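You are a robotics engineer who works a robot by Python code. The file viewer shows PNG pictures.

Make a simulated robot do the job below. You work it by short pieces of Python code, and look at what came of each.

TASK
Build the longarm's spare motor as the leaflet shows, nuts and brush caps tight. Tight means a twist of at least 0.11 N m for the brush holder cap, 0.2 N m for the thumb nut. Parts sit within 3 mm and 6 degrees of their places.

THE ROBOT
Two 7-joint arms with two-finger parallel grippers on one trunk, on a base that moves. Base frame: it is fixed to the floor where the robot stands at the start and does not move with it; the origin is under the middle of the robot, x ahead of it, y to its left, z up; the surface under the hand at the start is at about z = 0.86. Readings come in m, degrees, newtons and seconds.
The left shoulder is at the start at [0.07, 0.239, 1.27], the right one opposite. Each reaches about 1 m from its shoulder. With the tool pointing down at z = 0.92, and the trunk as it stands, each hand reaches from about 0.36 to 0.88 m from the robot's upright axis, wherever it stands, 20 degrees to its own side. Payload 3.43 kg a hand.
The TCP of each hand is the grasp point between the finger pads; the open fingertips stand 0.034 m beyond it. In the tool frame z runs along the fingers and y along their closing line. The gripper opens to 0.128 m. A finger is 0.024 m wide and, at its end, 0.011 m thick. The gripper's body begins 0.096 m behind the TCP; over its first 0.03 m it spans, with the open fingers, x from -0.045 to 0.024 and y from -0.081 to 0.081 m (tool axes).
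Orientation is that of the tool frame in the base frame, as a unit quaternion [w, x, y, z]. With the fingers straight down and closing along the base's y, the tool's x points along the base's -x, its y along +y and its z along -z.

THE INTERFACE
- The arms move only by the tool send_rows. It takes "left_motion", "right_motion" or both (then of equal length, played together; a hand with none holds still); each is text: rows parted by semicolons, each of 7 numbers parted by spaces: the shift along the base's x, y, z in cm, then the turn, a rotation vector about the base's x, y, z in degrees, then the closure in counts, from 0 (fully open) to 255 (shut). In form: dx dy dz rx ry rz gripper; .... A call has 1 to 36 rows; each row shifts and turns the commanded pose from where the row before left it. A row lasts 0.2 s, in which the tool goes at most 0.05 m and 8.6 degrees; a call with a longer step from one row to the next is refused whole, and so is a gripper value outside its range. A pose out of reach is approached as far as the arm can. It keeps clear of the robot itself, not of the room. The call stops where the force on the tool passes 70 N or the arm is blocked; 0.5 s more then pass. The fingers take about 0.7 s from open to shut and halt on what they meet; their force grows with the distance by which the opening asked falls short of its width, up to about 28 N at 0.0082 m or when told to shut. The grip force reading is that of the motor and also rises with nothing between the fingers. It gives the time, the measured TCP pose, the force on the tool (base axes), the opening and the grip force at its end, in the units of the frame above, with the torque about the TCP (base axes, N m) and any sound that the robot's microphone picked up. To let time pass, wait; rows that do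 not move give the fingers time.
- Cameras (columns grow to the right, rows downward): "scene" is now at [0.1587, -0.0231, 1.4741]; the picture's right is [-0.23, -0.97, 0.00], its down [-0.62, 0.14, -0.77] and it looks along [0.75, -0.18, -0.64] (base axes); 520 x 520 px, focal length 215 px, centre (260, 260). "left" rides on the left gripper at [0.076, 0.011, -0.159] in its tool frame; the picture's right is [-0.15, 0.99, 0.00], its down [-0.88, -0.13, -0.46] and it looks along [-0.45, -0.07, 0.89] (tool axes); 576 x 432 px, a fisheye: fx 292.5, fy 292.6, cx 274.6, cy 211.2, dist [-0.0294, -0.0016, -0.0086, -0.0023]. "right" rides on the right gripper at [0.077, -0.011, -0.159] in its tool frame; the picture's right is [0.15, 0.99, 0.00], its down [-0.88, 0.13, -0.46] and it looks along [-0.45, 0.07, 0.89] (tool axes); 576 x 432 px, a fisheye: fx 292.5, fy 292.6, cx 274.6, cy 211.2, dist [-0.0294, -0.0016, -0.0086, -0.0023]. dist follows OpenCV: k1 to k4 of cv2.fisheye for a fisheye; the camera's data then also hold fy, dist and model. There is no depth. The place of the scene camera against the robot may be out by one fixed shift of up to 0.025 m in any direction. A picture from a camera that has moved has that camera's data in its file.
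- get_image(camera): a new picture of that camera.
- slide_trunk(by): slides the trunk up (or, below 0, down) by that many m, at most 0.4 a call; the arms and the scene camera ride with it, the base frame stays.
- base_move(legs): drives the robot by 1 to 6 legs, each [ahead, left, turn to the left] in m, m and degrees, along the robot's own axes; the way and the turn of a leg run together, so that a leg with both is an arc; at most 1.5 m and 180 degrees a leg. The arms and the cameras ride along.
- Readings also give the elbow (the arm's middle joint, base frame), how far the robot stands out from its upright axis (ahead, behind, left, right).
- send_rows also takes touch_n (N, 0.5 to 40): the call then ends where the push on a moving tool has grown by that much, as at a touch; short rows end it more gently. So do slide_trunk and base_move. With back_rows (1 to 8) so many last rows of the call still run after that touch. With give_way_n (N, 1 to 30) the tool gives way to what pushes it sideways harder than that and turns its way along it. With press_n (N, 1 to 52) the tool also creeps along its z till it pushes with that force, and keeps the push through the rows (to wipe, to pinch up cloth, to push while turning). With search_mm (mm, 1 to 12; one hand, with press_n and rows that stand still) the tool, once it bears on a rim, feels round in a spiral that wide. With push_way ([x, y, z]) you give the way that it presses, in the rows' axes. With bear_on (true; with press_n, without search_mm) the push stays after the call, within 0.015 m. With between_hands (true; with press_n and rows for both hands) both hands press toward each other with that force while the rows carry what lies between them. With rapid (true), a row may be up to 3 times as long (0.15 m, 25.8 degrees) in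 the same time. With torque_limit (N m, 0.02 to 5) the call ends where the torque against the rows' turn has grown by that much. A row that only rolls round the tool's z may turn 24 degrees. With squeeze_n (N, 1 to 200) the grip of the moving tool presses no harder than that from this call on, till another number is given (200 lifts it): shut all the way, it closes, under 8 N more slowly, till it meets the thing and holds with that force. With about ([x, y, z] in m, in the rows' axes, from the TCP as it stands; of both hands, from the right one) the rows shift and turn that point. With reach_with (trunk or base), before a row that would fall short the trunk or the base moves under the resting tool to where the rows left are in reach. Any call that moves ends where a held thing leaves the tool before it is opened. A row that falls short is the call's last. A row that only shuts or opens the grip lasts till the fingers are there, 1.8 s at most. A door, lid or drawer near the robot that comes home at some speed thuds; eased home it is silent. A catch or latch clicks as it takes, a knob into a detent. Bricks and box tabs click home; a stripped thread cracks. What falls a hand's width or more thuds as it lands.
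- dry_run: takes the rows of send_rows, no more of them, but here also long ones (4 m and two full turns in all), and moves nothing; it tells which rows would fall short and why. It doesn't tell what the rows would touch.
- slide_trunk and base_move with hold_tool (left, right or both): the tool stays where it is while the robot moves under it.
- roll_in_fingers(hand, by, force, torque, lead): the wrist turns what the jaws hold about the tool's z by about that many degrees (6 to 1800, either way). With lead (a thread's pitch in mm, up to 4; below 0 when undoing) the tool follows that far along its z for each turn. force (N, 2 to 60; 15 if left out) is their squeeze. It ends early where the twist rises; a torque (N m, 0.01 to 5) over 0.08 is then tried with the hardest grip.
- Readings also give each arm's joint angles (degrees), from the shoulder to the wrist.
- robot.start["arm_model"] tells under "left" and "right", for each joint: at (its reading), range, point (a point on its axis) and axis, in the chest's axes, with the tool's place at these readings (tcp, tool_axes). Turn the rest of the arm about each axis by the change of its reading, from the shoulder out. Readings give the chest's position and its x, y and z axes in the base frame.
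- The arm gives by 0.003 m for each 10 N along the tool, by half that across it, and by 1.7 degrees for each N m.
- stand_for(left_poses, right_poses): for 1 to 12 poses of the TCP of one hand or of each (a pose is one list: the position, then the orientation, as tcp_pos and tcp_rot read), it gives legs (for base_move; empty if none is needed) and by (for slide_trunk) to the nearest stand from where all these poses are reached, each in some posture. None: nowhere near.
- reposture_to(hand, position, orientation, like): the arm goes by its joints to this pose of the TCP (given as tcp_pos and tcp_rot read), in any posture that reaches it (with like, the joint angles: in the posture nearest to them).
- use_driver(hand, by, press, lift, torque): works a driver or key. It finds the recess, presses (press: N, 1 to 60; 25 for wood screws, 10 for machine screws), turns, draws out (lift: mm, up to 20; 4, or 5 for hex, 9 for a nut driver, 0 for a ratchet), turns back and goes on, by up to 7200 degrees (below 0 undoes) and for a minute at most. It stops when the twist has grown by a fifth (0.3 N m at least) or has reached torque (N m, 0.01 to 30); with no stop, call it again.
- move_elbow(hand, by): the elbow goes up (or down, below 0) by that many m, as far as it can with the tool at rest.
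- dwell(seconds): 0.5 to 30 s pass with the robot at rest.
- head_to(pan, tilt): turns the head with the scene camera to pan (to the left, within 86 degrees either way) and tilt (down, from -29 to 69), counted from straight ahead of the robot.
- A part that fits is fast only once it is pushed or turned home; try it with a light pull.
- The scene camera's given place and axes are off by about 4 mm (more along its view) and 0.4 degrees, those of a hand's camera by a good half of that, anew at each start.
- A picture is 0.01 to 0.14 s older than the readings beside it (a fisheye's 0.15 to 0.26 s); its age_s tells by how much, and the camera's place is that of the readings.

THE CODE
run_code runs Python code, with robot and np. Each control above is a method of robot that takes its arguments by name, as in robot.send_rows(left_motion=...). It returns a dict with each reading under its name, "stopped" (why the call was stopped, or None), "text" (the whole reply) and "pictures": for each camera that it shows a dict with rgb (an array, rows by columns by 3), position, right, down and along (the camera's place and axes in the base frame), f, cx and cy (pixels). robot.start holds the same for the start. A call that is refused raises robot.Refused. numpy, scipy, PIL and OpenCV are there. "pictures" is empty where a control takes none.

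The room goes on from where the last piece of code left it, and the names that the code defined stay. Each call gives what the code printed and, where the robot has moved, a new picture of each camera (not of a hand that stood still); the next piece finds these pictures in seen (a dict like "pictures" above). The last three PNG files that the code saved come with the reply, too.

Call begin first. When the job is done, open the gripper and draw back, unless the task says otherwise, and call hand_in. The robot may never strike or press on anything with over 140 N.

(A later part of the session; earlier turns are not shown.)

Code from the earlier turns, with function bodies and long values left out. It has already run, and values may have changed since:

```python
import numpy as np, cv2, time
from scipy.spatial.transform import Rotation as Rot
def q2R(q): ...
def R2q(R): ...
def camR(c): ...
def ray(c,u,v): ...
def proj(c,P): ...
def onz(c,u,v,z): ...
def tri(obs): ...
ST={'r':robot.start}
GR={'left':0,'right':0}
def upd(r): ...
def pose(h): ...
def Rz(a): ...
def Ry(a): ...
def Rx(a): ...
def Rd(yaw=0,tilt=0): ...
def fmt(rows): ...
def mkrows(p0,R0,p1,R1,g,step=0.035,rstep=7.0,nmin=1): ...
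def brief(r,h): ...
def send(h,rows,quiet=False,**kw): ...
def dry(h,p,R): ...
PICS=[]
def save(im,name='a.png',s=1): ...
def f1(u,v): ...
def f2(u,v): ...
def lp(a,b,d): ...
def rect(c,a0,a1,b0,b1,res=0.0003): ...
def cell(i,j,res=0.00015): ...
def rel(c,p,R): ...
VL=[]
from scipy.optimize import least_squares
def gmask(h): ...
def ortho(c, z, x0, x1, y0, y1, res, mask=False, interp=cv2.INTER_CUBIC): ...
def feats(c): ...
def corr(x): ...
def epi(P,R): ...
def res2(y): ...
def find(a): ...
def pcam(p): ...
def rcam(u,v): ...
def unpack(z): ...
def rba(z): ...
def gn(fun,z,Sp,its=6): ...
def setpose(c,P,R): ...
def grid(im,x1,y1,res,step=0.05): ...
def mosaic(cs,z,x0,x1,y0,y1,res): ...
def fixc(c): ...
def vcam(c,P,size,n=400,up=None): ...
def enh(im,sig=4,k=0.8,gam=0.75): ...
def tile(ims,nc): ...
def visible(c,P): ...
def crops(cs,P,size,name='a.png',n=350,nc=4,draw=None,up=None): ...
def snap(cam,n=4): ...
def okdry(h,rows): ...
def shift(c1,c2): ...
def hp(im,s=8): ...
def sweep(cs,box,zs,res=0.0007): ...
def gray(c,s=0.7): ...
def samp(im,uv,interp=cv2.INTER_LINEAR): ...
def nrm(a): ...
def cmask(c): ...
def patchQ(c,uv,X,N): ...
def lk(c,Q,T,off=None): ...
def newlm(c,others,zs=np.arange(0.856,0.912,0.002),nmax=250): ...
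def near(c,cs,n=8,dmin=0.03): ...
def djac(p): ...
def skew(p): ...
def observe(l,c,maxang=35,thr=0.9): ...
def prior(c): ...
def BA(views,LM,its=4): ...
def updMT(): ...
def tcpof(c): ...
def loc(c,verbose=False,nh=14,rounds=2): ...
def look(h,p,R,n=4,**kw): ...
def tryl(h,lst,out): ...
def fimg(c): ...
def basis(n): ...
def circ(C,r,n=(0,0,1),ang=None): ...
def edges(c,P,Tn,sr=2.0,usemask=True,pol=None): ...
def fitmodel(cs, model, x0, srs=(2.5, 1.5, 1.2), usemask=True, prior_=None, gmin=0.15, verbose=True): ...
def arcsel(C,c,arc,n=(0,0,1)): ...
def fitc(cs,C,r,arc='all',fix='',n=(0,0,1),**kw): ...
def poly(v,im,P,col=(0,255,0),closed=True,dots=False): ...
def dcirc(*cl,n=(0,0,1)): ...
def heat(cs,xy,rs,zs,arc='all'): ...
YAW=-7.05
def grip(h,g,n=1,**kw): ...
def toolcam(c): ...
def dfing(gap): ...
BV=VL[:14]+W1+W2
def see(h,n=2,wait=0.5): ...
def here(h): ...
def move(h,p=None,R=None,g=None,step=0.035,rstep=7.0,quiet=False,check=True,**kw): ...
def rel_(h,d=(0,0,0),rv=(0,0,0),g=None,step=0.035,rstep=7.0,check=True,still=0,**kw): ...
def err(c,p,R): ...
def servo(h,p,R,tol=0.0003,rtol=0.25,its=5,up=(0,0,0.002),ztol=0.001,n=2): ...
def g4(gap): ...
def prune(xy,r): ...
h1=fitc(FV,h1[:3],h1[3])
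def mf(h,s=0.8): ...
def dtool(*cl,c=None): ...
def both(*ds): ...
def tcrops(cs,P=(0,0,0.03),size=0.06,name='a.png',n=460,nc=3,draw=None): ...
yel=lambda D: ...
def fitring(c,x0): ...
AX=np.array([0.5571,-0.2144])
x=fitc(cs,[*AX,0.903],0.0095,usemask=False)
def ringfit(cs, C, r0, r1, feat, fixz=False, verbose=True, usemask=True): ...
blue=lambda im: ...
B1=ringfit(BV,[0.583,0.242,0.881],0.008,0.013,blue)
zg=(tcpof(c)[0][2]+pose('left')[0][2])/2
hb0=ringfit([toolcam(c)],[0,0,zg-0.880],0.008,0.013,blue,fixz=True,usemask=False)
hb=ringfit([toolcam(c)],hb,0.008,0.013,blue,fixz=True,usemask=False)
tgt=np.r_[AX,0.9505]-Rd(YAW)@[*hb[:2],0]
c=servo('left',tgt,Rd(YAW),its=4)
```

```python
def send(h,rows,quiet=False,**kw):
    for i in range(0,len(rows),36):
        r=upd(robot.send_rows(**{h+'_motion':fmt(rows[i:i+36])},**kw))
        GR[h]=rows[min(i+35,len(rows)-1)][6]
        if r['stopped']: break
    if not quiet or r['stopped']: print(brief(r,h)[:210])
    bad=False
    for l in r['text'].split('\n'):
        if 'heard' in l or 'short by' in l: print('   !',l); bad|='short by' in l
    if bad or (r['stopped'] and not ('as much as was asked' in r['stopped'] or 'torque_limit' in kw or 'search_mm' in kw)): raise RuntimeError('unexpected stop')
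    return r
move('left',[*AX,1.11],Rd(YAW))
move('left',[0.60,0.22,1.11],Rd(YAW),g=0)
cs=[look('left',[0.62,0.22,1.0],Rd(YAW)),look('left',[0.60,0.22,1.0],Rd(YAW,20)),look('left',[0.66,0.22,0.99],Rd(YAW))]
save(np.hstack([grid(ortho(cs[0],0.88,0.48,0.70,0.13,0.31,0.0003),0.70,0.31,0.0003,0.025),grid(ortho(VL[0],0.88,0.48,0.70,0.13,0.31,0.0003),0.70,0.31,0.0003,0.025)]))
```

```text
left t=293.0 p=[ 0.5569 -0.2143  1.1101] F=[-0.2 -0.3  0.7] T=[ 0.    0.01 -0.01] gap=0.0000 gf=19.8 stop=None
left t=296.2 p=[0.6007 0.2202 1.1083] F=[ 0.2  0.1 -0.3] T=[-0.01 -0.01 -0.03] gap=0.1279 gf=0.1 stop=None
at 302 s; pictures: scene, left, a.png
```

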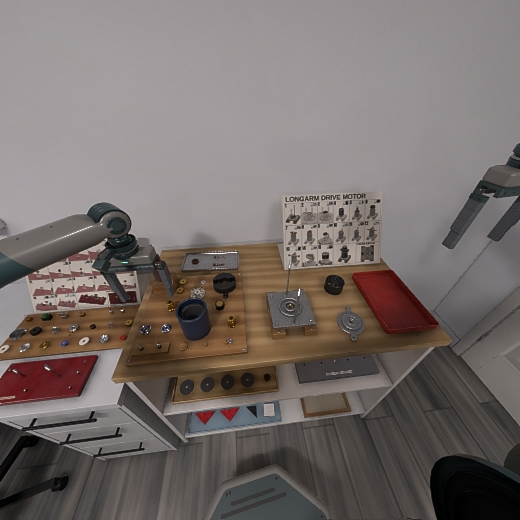

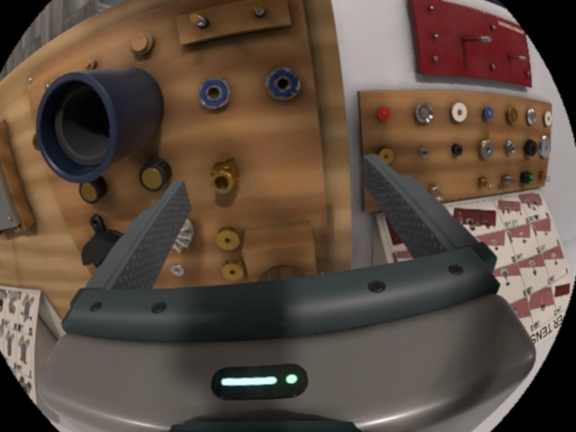

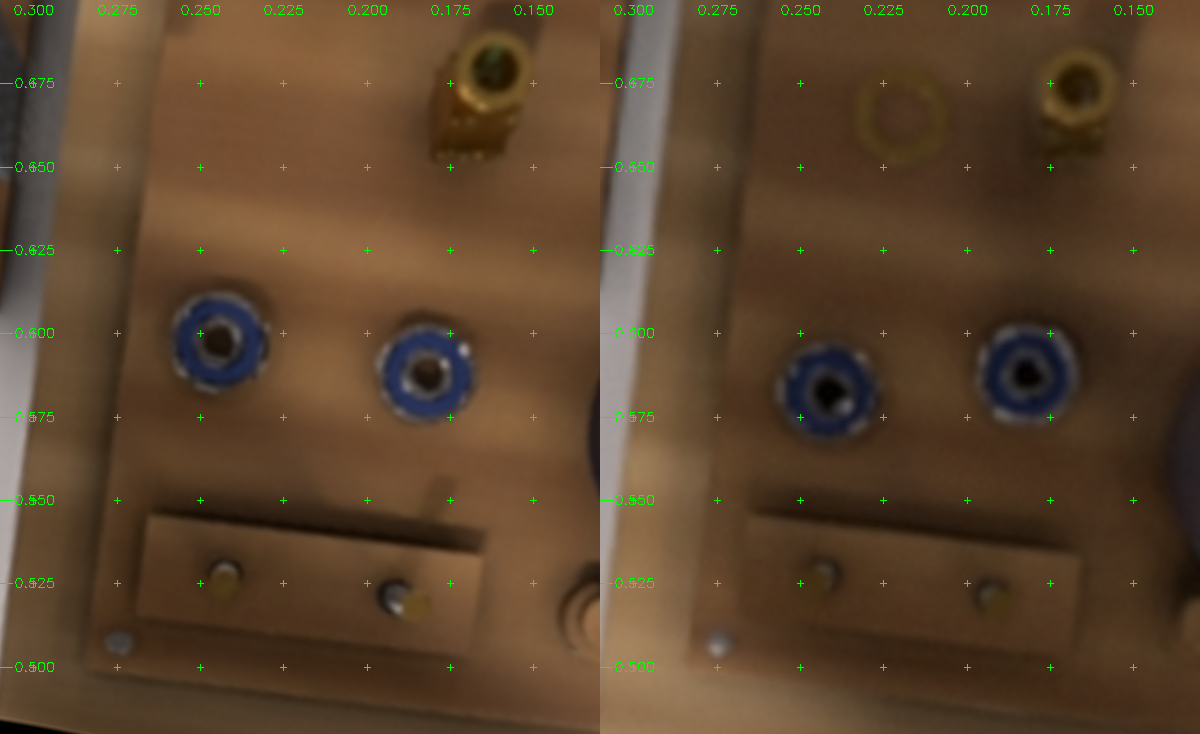

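```python
B1=ringfit(cs,[0.597,0.244,0.88],0.008,0.013,blue)
move('left',[*B1[:2],0.925],Rd(YAW),g=g4(0.042))
c=servo('left',[*B1[:2],0.918],Rd(YAW),tol=0.0006,its=1)
move('left',[*B1[:2],0.9075],Rd(YAW),step=0.004,touch_n=4)
r=grip('left',255,3,squeeze_n=12)
c=see('left'); zg=(tcpof(c)[0][2]+pose('left')[0][2])/2; print(zg)
def inh(c,x0): return ringfit([toolcam(c)],x0,0.008,0.013,blue,fixz=True,usemask=False)
hb=inh(c,[0,0,zg-0.880]); cs=[c]
rel_('left',[0,0,0.006],step=0.003)
c=snap('left',1); hb=inh(c,hb)
upd(robot.dwell(seconds=5)); c=snap('left',1); hb=inh(c,hb)
for k in range(3):
    send('left',[[0,0,2.0,0,0,0,255],[0,0,-2.0,0,0,0,255]]*2); c=snap('left',1); hb=inh(c,hb); cs.append(c)
tcrops(cs,nc=4,n=340)
```

```text
ring [597.79 244.22 880.24] 0.12
left t=303.2 p=[0.5979 0.2426 0.9257] F=[0.  0.5 0.5] T=[ 0.01 -0.01  0.  ] gap=0.0856 gf=0.0 stop=None
  servo 139 32 [ 0.01  0.31 -7.51] [-0.28 -0.33 -0.2 ]
  servo 140 24 [0.17 0.29 0.17] [ 0.13 -0.11  0.32]
left t=307.1 p=[0.597  0.2446 0.9071] F=[ 0.1  0.  -0.3] T=[0.03 0.01 0.02] gap=0.0424 gf=0.1 stop=None
left t=308.9 p=[0.5969 0.2445 0.9069] F=[0.5 1.  0.3] T=[-0.02  0.01  0.01] gap=0.0286 gf=11.3 stop=None
0.9073658642281792
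ring [-0.23  0.1  27.37] 0.18
left t=310.4 p=[0.5962 0.2444 0.9142] F=[ 0.4 -1.  -0.2] T=[-0.01  0.03  0.02] gap=0.0286 gf=11.3 stop=None
ring [-0.23  0.05 27.37] 0.18
ring [-0.23  0.07 27.37] 0.18
left t=316.7 p=[0.5977 0.2461 0.913 ] F=[-0.3  0.   0. ] T=[ 0.01 -0.03  0.  ] gap=0.0286 gf=10.8 stop=None
ring [-0.25  0.09 27.37] 0.19
left t=318.0 p=[0.5973 0.2457 0.9133] F=[-0.8  0.8 -0.8] T=[ 0.   -0.02 -0.06] gap=0.0286 gf=11.1 stop=None
ring [-0.24  0.08 27.37] 0.18
left t=319.4 p=[0.5987 0.2456 0.9141] F=[0.5 0.4 0.1] T=[-0.02  0.   -0.01] gap=0.0286 gf=10.6 stop=None
ring [-0.25  0.09 27.37] 0.18
at 319 s; pictures: scene, left, a.png
```

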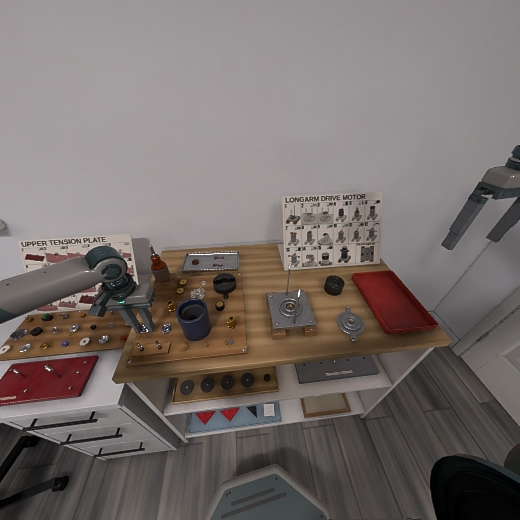

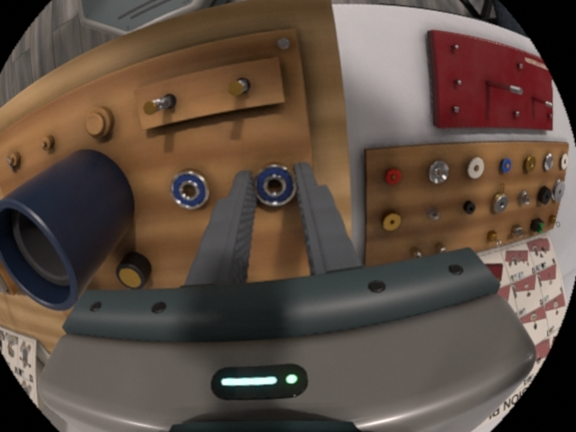

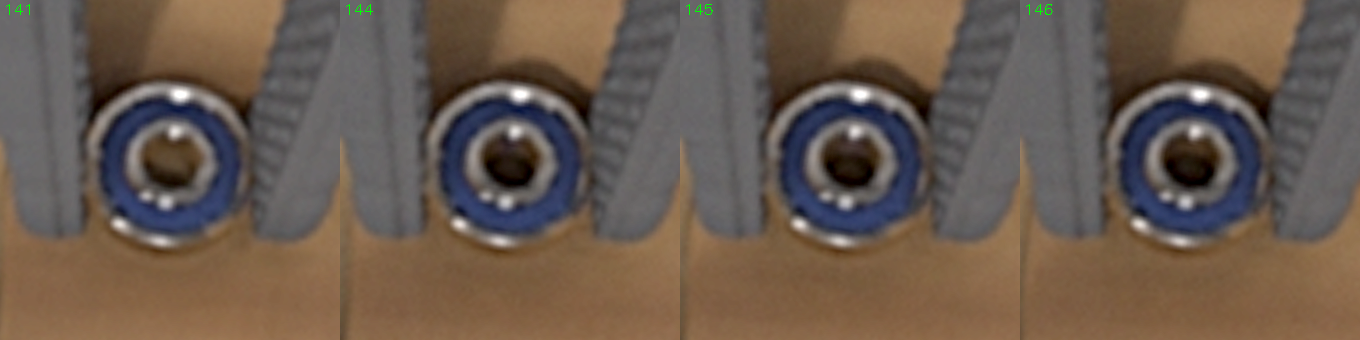

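```python
def mkrows(p0,R0,p1,R1,g,step=0.035,rstep=7.0,nmin=1):
    dp=np.asarray(p1)-p0; rv=Rot.from_matrix(R1@R0.T).as_rotvec(degrees=True)
    L=max(np.linalg.norm(dp)/step,np.linalg.norm(rv)/rstep)
    if L<=3: n=int(max(nmin,np.ceil(L))); w=np.ones(n)
    else: w=np.r_[1/3,2/3,np.ones(int(np.ceil(L-2))),2/3,1/3]
    w=w/w.sum()
    return [list(dp*100*a)+list(rv*a)+[g] for a in w]
def fx(u=0,v=0,z=0): return np.r_[AX,z]+Rz(YAW)@[u,v,0]
prune(B1,0.025)
move('left',[*B1[:2],1.02],Rd(YAW),step=0.012)
hb=inh(snap('left',1),hb)
move('left',fx(0,0.10,1.02),Rd(YAW),step=0.015)
move('left',fx(0,0,0.99),Rd(YAW),step=0.012)
c=see('left'); hb=inh(c,hb)
move('left',fx(0,0,0.952),Rd(YAW),step=0.008)
c=see('left',3); hb=inh(c,hb)
tgt=np.r_[AX,0.948]-Rd(YAW)@[*hb[:2],0]
c=servo('left',tgt,Rd(YAW),its=4)
crops([c],[*AX,0.91],0.07,n=700,draw=both(dcirc(h1),dtool([*hb,0.015],c=c)))
```

```text
left t=322.0 p=[0.5966 0.2436 1.0198] F=[-0.3 -0.2  0.1] T=[-0.01 -0.03 -0.04] gap=0.0286 gf=11.3 stop=None
ring [-0.2  -0.05 27.37] 0.16
left t=327.6 p=[ 0.5698 -0.1147  1.0193] F=[-0.1 -0.2 -1.6] T=[ 0.01 -0.04  0.01] gap=0.0286 gf=10.6 stop=None
left t=330.3 p=[ 0.5586 -0.2146  0.9898] F=[-1.3  0.3 -0.6] T=[ 0.02 -0.02  0.01] gap=0.0286 gf=11.1 stop=None
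ring [-0.22 -0.04 27.37] 0.13
left t=332.9 p=[ 0.557  -0.2143  0.9513] F=[-0.6  0.7 -0.8] T=[ 0.    0.   -0.01] gap=0.0286 gf=10.8 stop=None
ring [-0.15  0.04 27.37] 0.12
  servo 150 535 [ 0.22  0.11 -3.67] [-0.16 -0.17  0.22]
  servo 151 506 [-0.23 -0.03  0.1 ] [-0.12  0.3  -0.28]
  servo 152 513 [ 0.76 -0.14 -0.53] [ 0.32  0.13 -0.27]
  servo 153 517 [-0.19 -0.19  0.37] [ 0.14 -0.41  0.22]
  servo 154 512 [-0.06  0.44 -0.13] [-0.33  0.12  0.23]
at 339 s; pictures: scene, left, a.png
```

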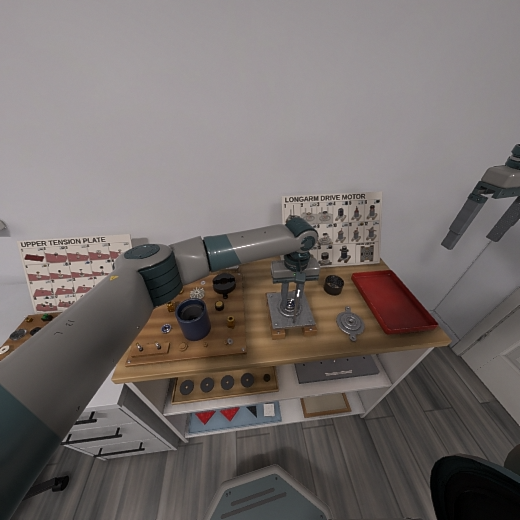

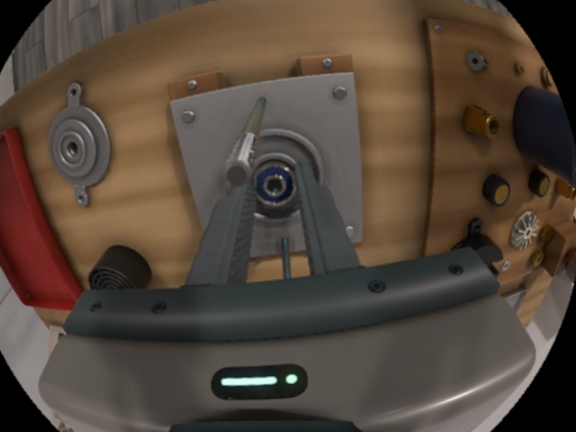

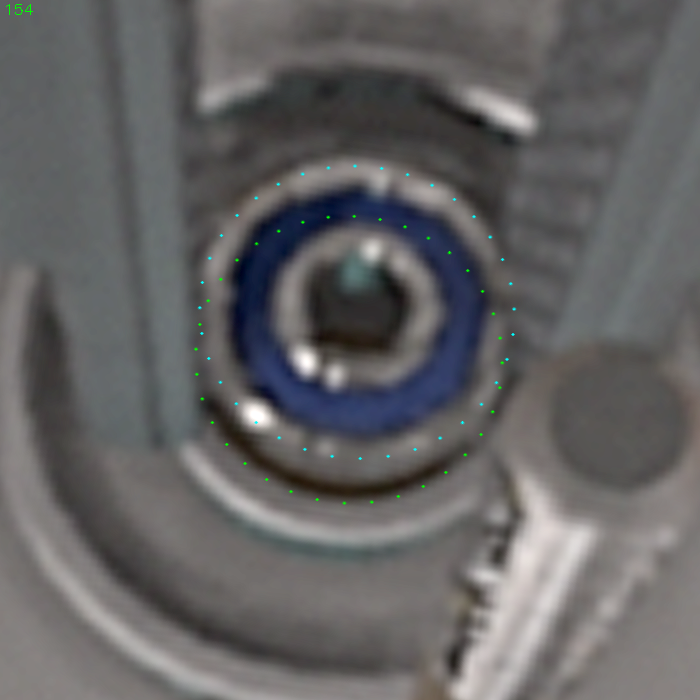

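```python
def servo(h,p,R,tol=0.0003,rtol=0.55,its=5,up=(0,0,0.002),ztol=0.001,n=2):
    up=np.array(up,float); un=up/np.linalg.norm(up)
    for it in range(its+1):
        c=see(h,n); e,rv=err(c,p,R); el=e-un*(e@un)
        print('  servo',c['idx'],c['nloc'],np.round(e*1000,2),np.round(rv,2))
        if (np.linalg.norm(el)<tol and abs(e@un)<ztol and np.linalg.norm(rv)<rtol) or it==its: return c
        assert np.linalg.norm(e)<0.012 and np.linalg.norm(rv)<6
        k=1.0 if np.linalg.norm(e)>0.001 else 0.8
        rv=np.sign(rv)*np.maximum(np.abs(rv)-0.25,0)
        r=send(h,[list((e*k+up)*100)+list(rv)+[GR[h]],list(-up*100)+[0,0,0,GR[h]]],quiet=True)
def state(h,hp=None,tg=None):
    c=see(h,2,0.8); p,R=tcpof(c); F=np.array(ST['r'][h+'_mean force'])
    s='state %d p=%s rd=%s F=%s T=%s gap=%.4f'%(c['idx'],np.round(p*1000,2),np.round(pose(h)[0]*1000,1),np.round(F,1),ST['r'][h+'_torque'],ST['r'][h+'_finger_gap'])
    if hp is not None: s+=' part-tgt=%s'%np.round((p+R@hp[:3]-tg)*1000,2)
    print(s); return c
r=rel_('left',[0,0,-0.008],step=0.001,touch_n=3.0)
c=state('left',hb,np.r_[AX,0])
r=rel_('left',[0,0,-0.0012],step=0.001)
c=state('left',hb,np.r_[AX,0]); hb=inh(c,hb)
crops([c],[*AX,0.91],0.06,n=700,draw=both(dcirc(h1),dtool([*hb,0.015],c=c)))
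```

```text
left t=340.7 p=[ 0.5566 -0.2144  0.9447] F=[-0.9  0.1  0.7] T=[-0.02  0.02 -0.03] gap=0.0286 gf=11.3 stop=stopped in row 7 (left hand): the force on the tool changed by as much as was asked; the commanded pose 
state 155 p=[ 556.91 -214.82  944.06] rd=[ 556.8 -214.4  944.7] F=[-0.8 -0.2  0.7] T=[-0.01, 0.02, -0.01] gap=0.0286 part-tgt=[  0.02  -0.28 916.69]
left t=342.2 p=[ 0.5568 -0.2143  0.9447] F=[ 0.8 -0.7  2.3] T=[-0.06  0.01  0.04] gap=0.0286 gf=11.2 stop=None
state 156 p=[ 556.93 -214.76  944.06] rd=[ 556.8 -214.3  944.7] F=[ 1.3 -0.6  2.8] T=[-0.05, 0.0, 0.02] gap=0.0286 part-tgt=[  0.07  -0.27 916.7 ]
ring [-0.15  0.05 27.37] 0.12
at 343 s; pictures: scene, left, a.png
```

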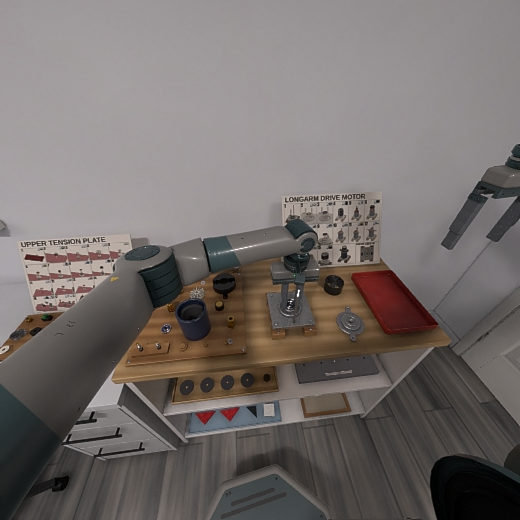

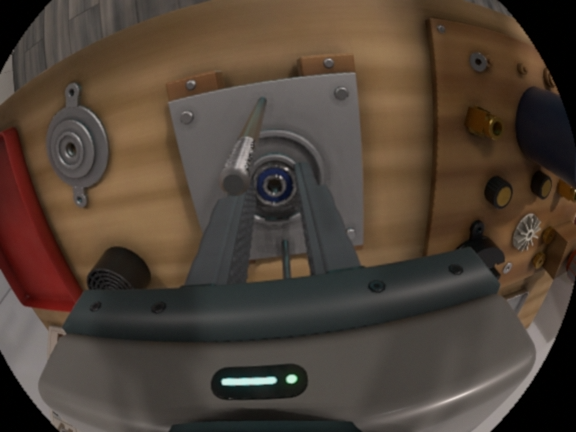

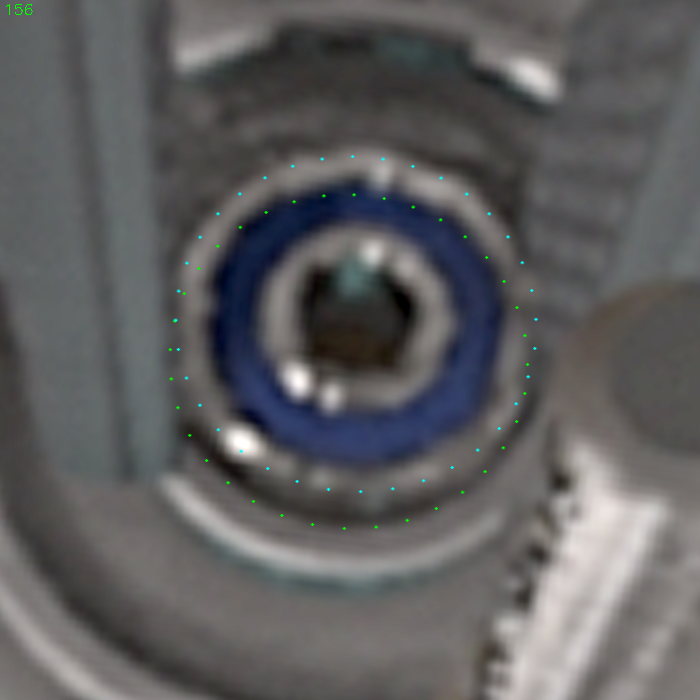

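```python
r=grip('left',g4(0.036),2)
r=rel_('left',[0,0,0.035],step=0.01)
c=see('left',3); cs=[c]
cs.append(look('left',fx(0.045,0,0.985),Rd(YAW)))
cs.append(look('left',fx(-0.01,0.03,1.0),Rd(YAW,20)))
x=ringfit(cs,[*AX,0.913],0.008,0.013,blue,usemask=False)
crops(cs,[*AX,0.91],0.06,n=460,draw=dcirc([*x,0.015]))
```

```text
left t=343.7 p=[ 0.5565 -0.2142  0.9438] F=[-1.1  0.7  0.5] T=[-0.02  0.06  0.01] gap=0.0392 gf=9.5 stop=None
left t=344.7 p=[ 0.5568 -0.2151  0.95  ] F=[ 0.1 -0.3 -0.7] T=[0.   0.01 0.02] gap=0.0358 gf=0.0 stop=stopped in row 3 (left hand): the held thing left the tool; the commanded pose is now the measured one
Traceback (most recent call last):
  File "code42", line 3, in <module>
    r=rel_('left',[0,0,0.035],step=0.01)
  File "code27", line 23, in rel_
    return send(h,rows,**kw)
  File "code38", line 11, in send
    if bad or (r['stopped'] and not ('as much as was asked' in r['stopped'] or 'torque_limit' in kw or 'search_mm' in kw)): raise RuntimeError('unexpected stop')
                                                                                                                            ^^^^^^^^^^^^^^^^^^^^^^^^^^^^^^^^^^^^^
RuntimeError: unexpected stop
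at 345 s; pictures: scene, left
```

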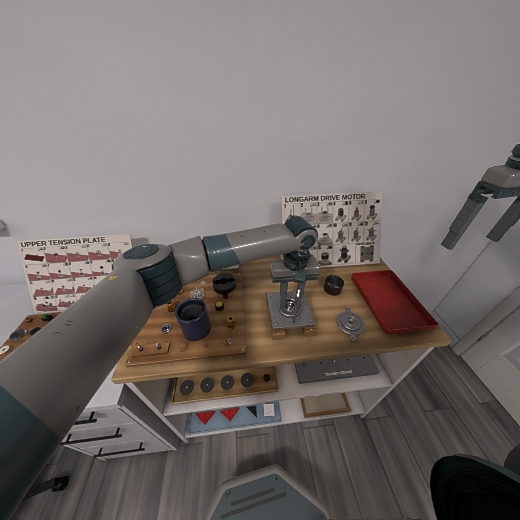

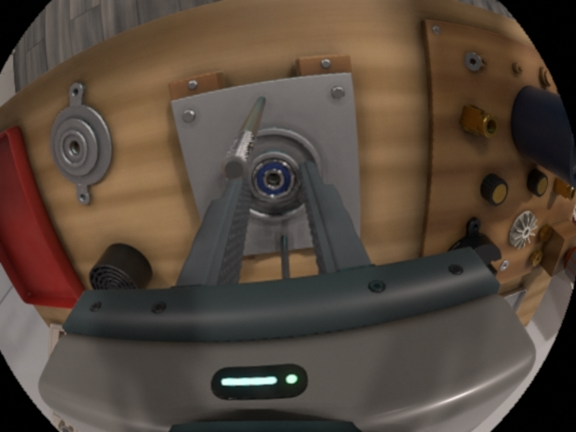

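```python
r=rel_('left',[0,0,0.03],step=0.01)
c=see('left',3); cs=[c]
cs.append(look('left',fx(0.045,0,0.985),Rd(YAW)))
cs.append(look('left',fx(-0.01,0.0,1.0),Rd(YAW,20)))
x=ringfit(cs,[*AX,0.913],0.008,0.013,blue,usemask=False)
crops(cs,[*AX,0.91],0.06,n=460,draw=dcirc([*x,0.015]))
```

```text
left t=345.7 p=[ 0.5572 -0.2143  0.979 ] F=[-0.7  0.1  0.5] T=[0.01 0.03 0.01] gap=0.0358 gf=0.0 stop=None
ring [ 556.64 -214.3   913.1 ] 0.34
at 350 s; pictures: scene, left, a.png
```

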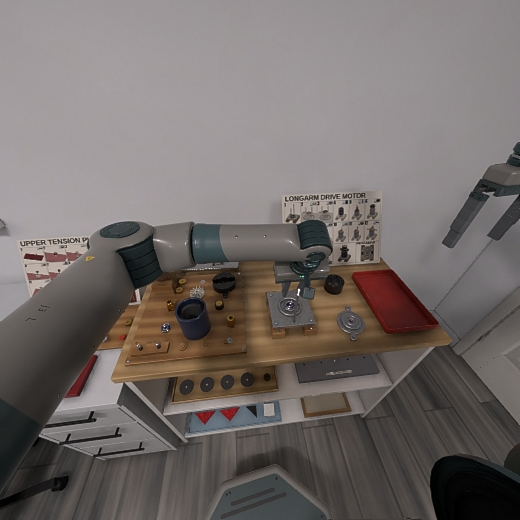

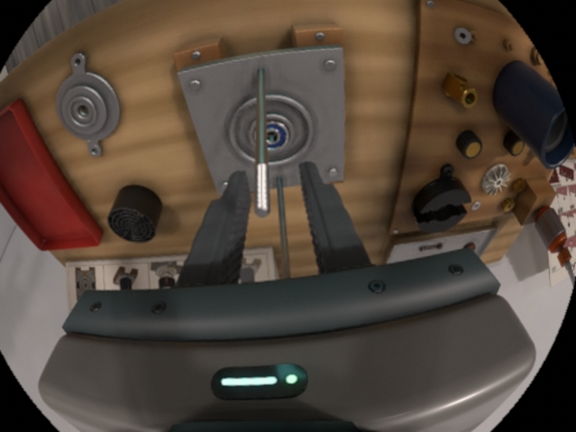

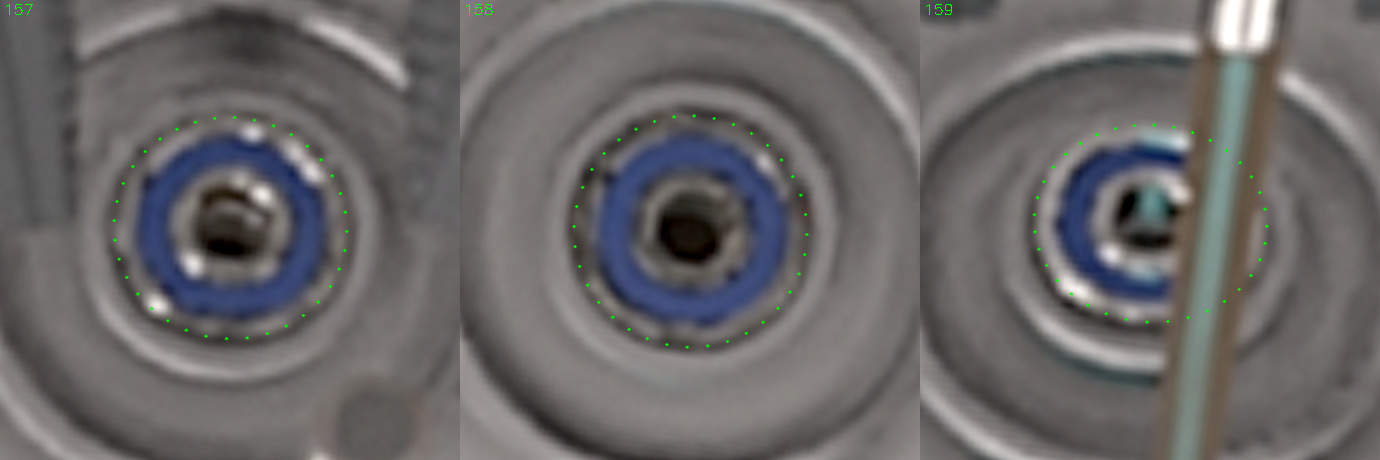

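```python
move('left',fx(0,0,1.0),Rd(YAW))
move('left',fx(0,0,0.957),Rd(YAW),g=g4(0.002),step=0.012)
c=see('left'); 
move('left',fx(0,0,0.952),Rd(YAW),step=0.003)
r=rel_('left',[0,0,-0.01],step=0.001,touch_n=3.0); state('left')
for F in (10,20,30):
    r=send('left',[[0]*6+[GR['left']]]*10,press_n=F); state('left')
rel_('left',[0,0,0.03],step=0.008)
```

```text
left t=351.0 p=[ 0.5552 -0.2142  1.0002] F=[0.1 0.8 0.1] T=[ 0.   -0.02 -0.03] gap=0.0358 gf=0.0 stop=None
left t=352.8 p=[ 0.5595 -0.2143  0.9573] F=[-0.2  0.5 -1.1] T=[-0.01  0.02  0.  ] gap=0.0000 gf=0.0 stop=None
left t=354.2 p=[ 0.5561 -0.2154  0.9515] F=[ 0.3  0.1 -0.1] T=[0.01 0.02 0.01] gap=0.0000 gf=0.1 stop=None
left t=356.4 p=[ 0.557  -0.2144  0.9465] F=[ 0.5 -0.9  0.2] T=[-0.01  0.   -0.06] gap=0.0000 gf=0.0 stop=stopped in row 8 (left hand): the force on the tool changed by as much as was asked; the commanded pose n
state 161 p=[ 556.89 -214.8   946.82] rd=[ 557.1 -214.3  946.5] F=[-0.2 -0.2  0.5] T=[0.02, 0.01, 0.0] gap=0.0000
left t=359.3 p=[ 0.557  -0.2143  0.9465] F=[ 1.5 -1.5 10.8] T=[0.08 0.03 0.03] gap=0.0000 gf=0.1 stop=None
state 162 p=[ 556.82 -214.81  946.78] rd=[ 557.  -214.3  946.4] F=[ 0.9 -0.6 11.1] T=[0.09, 0.02, 0.01] gap=0.0000
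left t=362.3 p=[ 0.557  -0.2144  0.9464] F=[ 1.3 -0.5 19.7] T=[0.15 0.11 0.01] gap=0.0000 gf=0.1 stop=None
state 163 p=[ 556.81 -214.86  946.79] rd=[ 557.  -214.4  946.4] F=[ 1.1  0.3 19.7] T=[0.17, 0.11, 0.04] gap=0.0000
left t=365.3 p=[ 0.557  -0.2144  0.9464] F=[ 0.8  0.8 30.8] T=[0.22 0.18 0.01] gap=0.0000 gf=0.2 stop=None
state 164 p=[ 556.9  -214.94  946.81] rd=[ 557.  -214.4  946.4] F=[ 1.   0.8 30.4] T=[0.24, 0.19, -0.01] gap=0.0000
left t=367.4 p=[ 0.5569 -0.2134  0.9626] F=[-0.3 -0.3 -0.7] T=[ 0.02 -0.01  0.  ] gap=0.0000 gf=0.1 stop=None
at 367 s; pictures: scene, left
```

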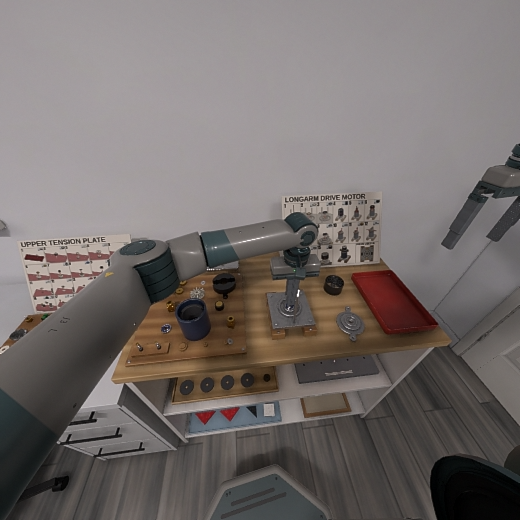

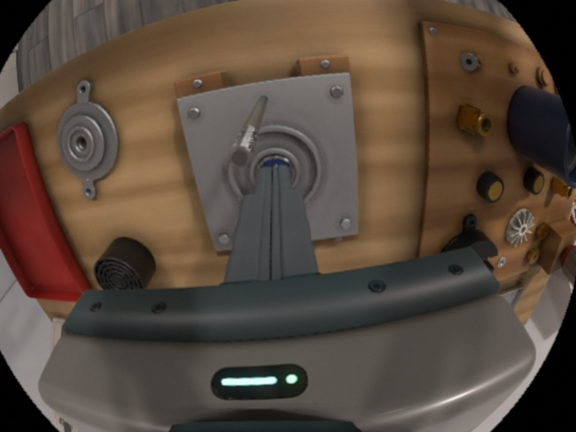

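```python
move('left',fx(0,0,1.04),Rd(YAW))
move('left',[0.56,0.0,1.05],Rd(YAW),g=0)
W4=[]
tryl('left',[((0.562,0.095,1.05),-7,0,0),((0.63,0.085,1.03),-7,0,0),((0.53,0.09,1.05),-7,0,15),((0.56,0.10,1.05),40,0,0),((0.56,0.10,1.05),-50,0,0),((0.562,0.095,1.03),-7,0,0)],W4)
heat(W4+VL[:13],(0.562,0.095),np.arange(0.015,0.048,0.00025),np.arange(0.865,0.98,0.001))
ct=fitc(W4+VL[:13],[0.562,0.095,0.965],0.042,arc='far')
crops(W4,[0.562,0.095,0.93],0.15,n=460,nc=3,draw=dcirc(ct))
```

```text
left t=368.6 p=[ 0.5561 -0.2159  1.0405] F=[-0.5  0.1 -0.3] T=[-0.01  0.04  0.03] gap=0.0000 gf=0.0 stop=None
left t=370.9 p=[0.5625 0.0005 1.0496] F=[ 0.3 -0.5  0.2] T=[-0.03  0.03 -0.02] gap=0.1282 gf=0.1 stop=None
[(165, 251), (166, 484), (167, 204), (168, 266), (169, 148), (170, 238)]
[(37.3, 967.0, 0.55), (27.8, 948.0, 0.52), (44.0, 968.0, 0.4), (27.3, 896.0, 0.3), (25.8, 918.0, 0.19), (37.5, 947.0, 0.18), (27.5, 967.0, 0.16), (34.8, 952.0, 0.15)]
fit [561.34  95.38 953.15  47.15] n 299 / 630 med 0.43
at 386 s; pictures: scene, left, a.png
```

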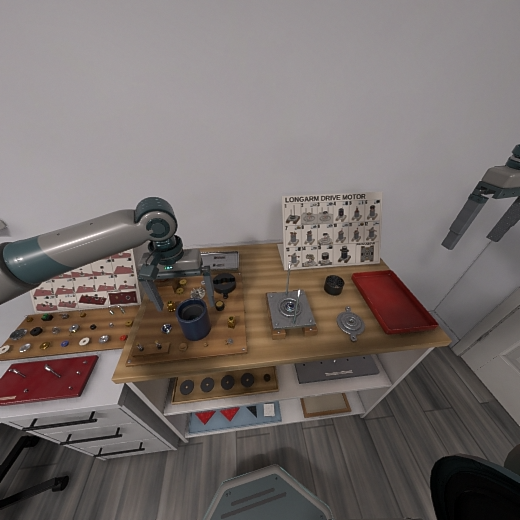

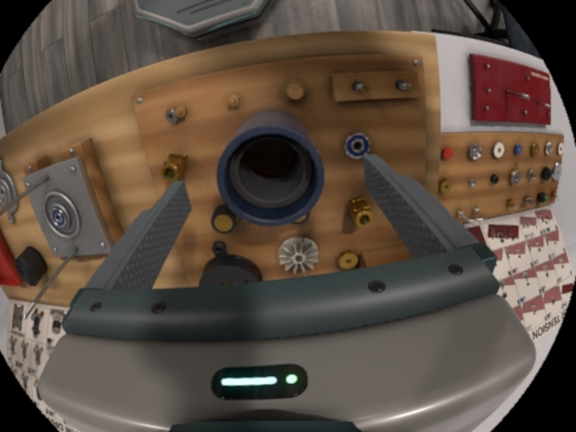

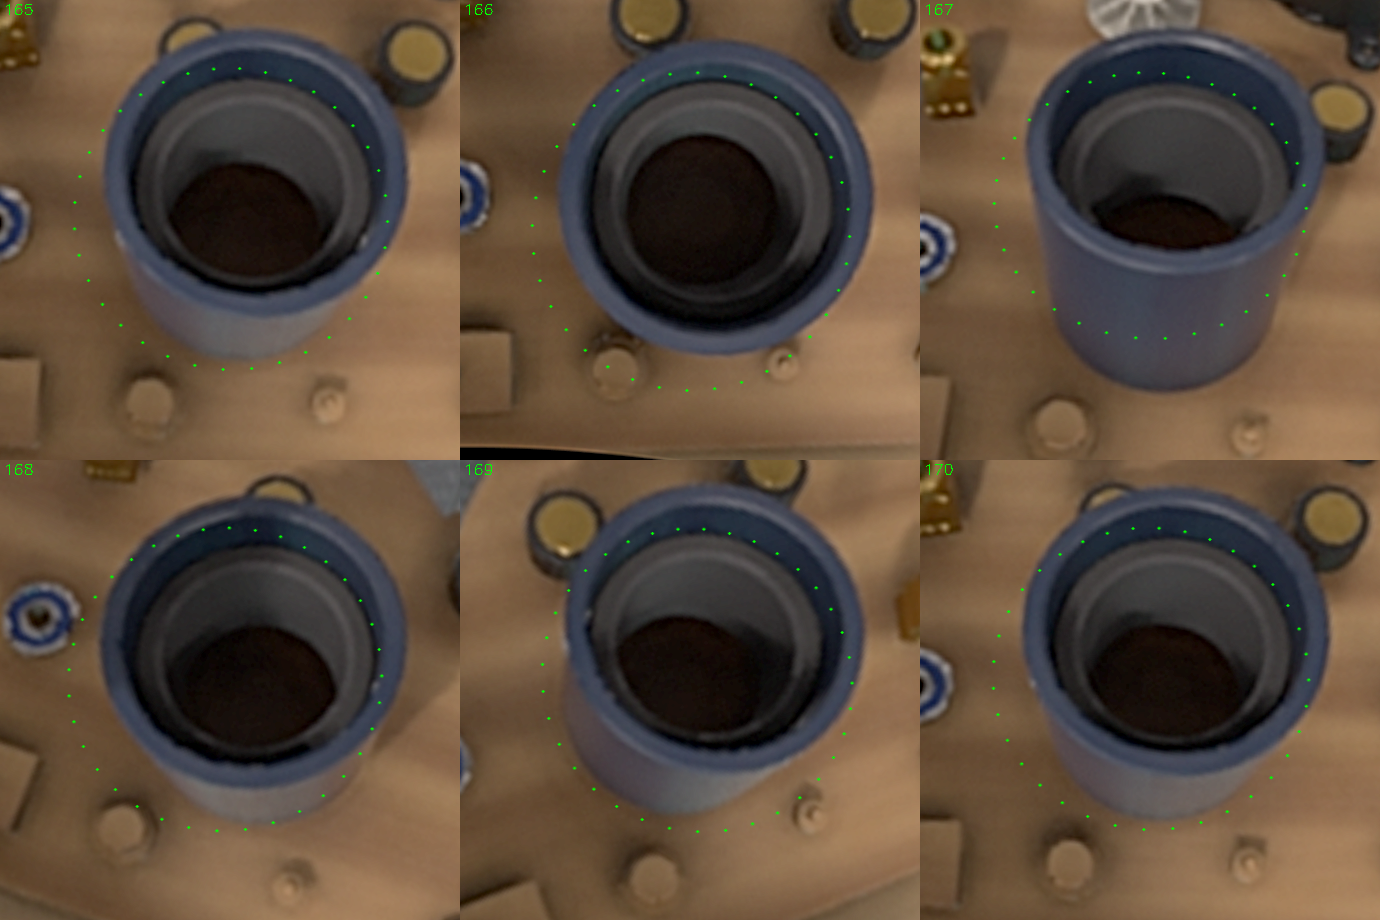

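```python
CV=W4+VL[:13]
ct=fitc(CV,[0.567,0.090,0.967],0.043,srs=(4,2.5,1.5,1.2))
heat(CV,ct[:2],np.arange(0.015,0.048,0.00025),np.arange(0.865,0.98,0.001))
ci=fitc(CV,ct[:3],0.0365); cb=fitc(W4,[*ct[:2],0.872],0.043,arc=np.arange(-50,51,5),fix='xy')
crops(W4,[0.567,0.09,0.93],0.15,n=460,nc=3,draw=dcirc(ct,ci,cb))
```

```text
fit [565.35  92.09 970.54  40.91] n 539 / 1296 med 0.44
[(40.8, 970.0, 0.27), (32.3, 969.0, 0.21), (23.3, 894.0, 0.17), (22.5, 923.0, 0.17), (32.8, 950.0, 0.14), (23.0, 950.0, 0.13), (32.0, 898.0, 0.12), (22.0, 912.0, 0.12)]
fit [564.55  92.64 972.64  37.02] n 421 / 1296 med 0.43
fit [565.35  92.09 872.37  40.76] n 33 / 126 med 0.41
at 386 s; pictures: a.png
```

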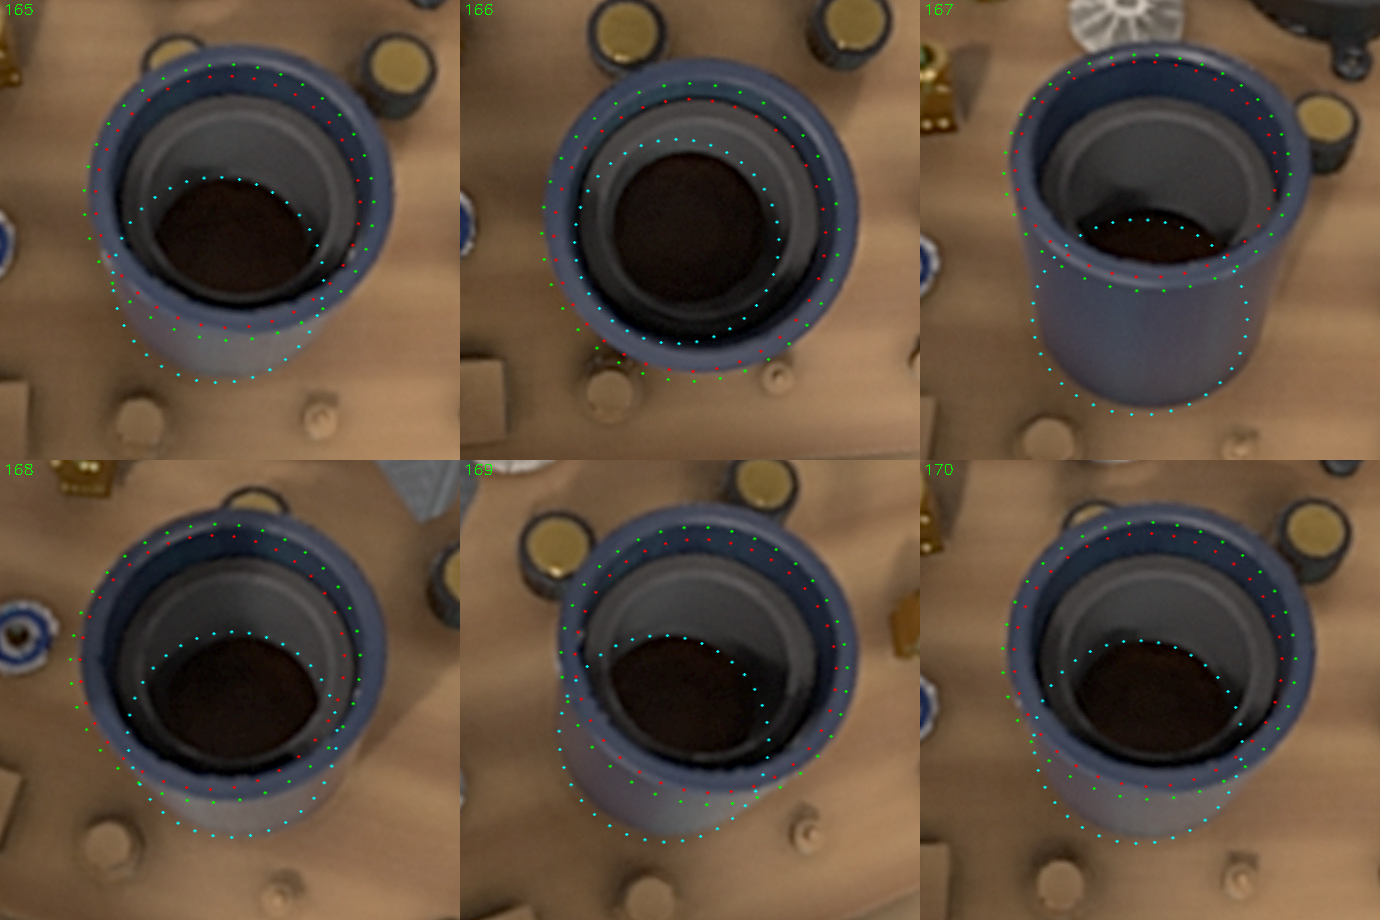

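```python
def ctri(P,size,n,obs,up=None):
    X,e=tri([(vcam(PICS[i],P,size,n,up),u%n,v%n) for i,u,v in obs]); print(np.round(X*1000,2),e); return X
X=ctri([0.567,0.09,0.93],0.15,460,[(166,243,215),(167,240.5,164.5),(168,234,194),(169,248,189)])
ct=fitc(CV,X,0.0425)
heat(CV,ct[:2],np.arange(0.015,0.048,0.00025),np.arange(0.865,0.98,0.001))
ci=fitc(CV,ct[:3],0.0355); cb=fitc(W4,[*ct[:2],0.872],0.042,arc=np.arange(-50,51,5),fix='xy')
crops(W4,[0.567,0.09,0.93],0.15,n=460,nc=3,draw=dcirc(ct,ci,cb))
```

```text
[569.49  87.54 962.85] [array([-0.2, -0.4]), array([-0.2,  0.8]), array([-0.6, -0.5]), array([ 1. , -0.3])]
fit [569.09  88.28 962.64  42.72] n 450 / 1296 med 0.42
[(37.0, 970.0, 0.34), (34.8, 953.0, 0.24), (43.8, 970.0, 0.23), (27.8, 950.0, 0.23), (27.5, 897.0, 0.17), (16.5, 900.0, 0.13), (27.3, 969.0, 0.12), (20.0, 888.0, 0.12)]
fit [568.13  89.15 967.31  35.39] n 639 / 1296 med 0.42
fit [569.09  88.28 875.71  43.77] n 119 / 126 med 0.22
at 386 s; pictures: a.png
```

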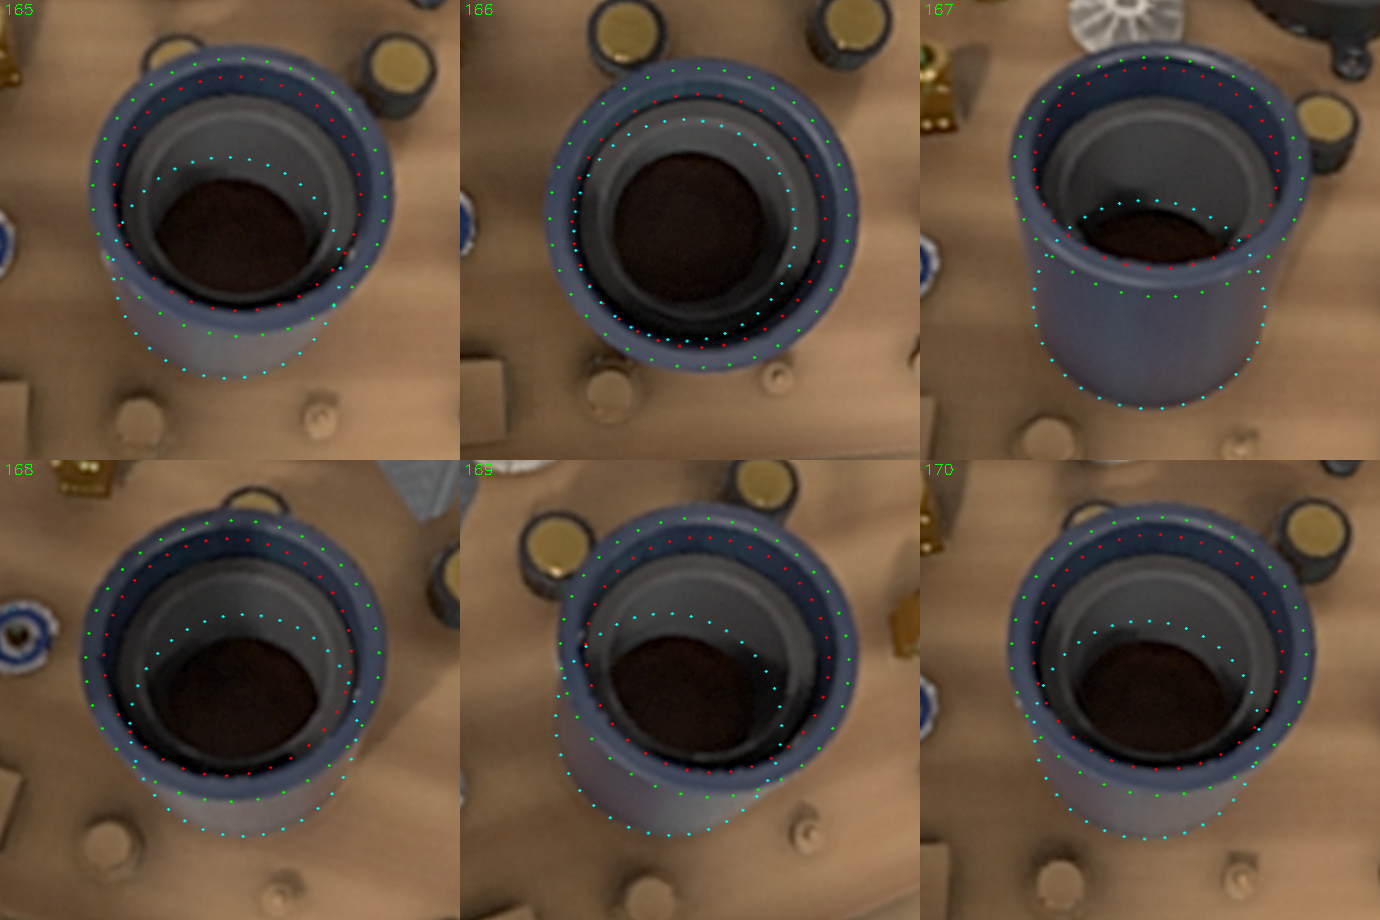

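```python
ct=fitc(CV,[0.5685,0.0885,0.970],0.0438); ci=fitc(CV,[0.5685,0.0885,0.970],0.037)
heat(CV,ci[:2],np.arange(0.015,0.048,0.00025),np.arange(0.865,0.98,0.001))
cb=fitc(W4,[*ci[:2],0.873],0.044,arc=np.arange(-50,51,5),fix='xy')
crops(W4,[0.567,0.09,0.93],0.15,n=460,nc=3,draw=dcirc(ct,ci,cb))
```

```text
fit [569.69  87.77 968.4   43.77] n 685 / 1296 med 0.27
fit [569.64  87.84 968.55  37.18] n 756 / 1296 med 0.28
[(37.3, 968.0, 0.34), (27.8, 949.0, 0.26), (34.8, 952.0, 0.25), (43.8, 969.0, 0.24), (27.3, 896.0, 0.17), (16.2, 898.0, 0.15), (26.8, 969.0, 0.13), (16.5, 928.0, 0.12)]
fit [569.64  87.84 875.78  44.36] n 118 / 126 med 0.16
at 386 s; pictures: a.png
```

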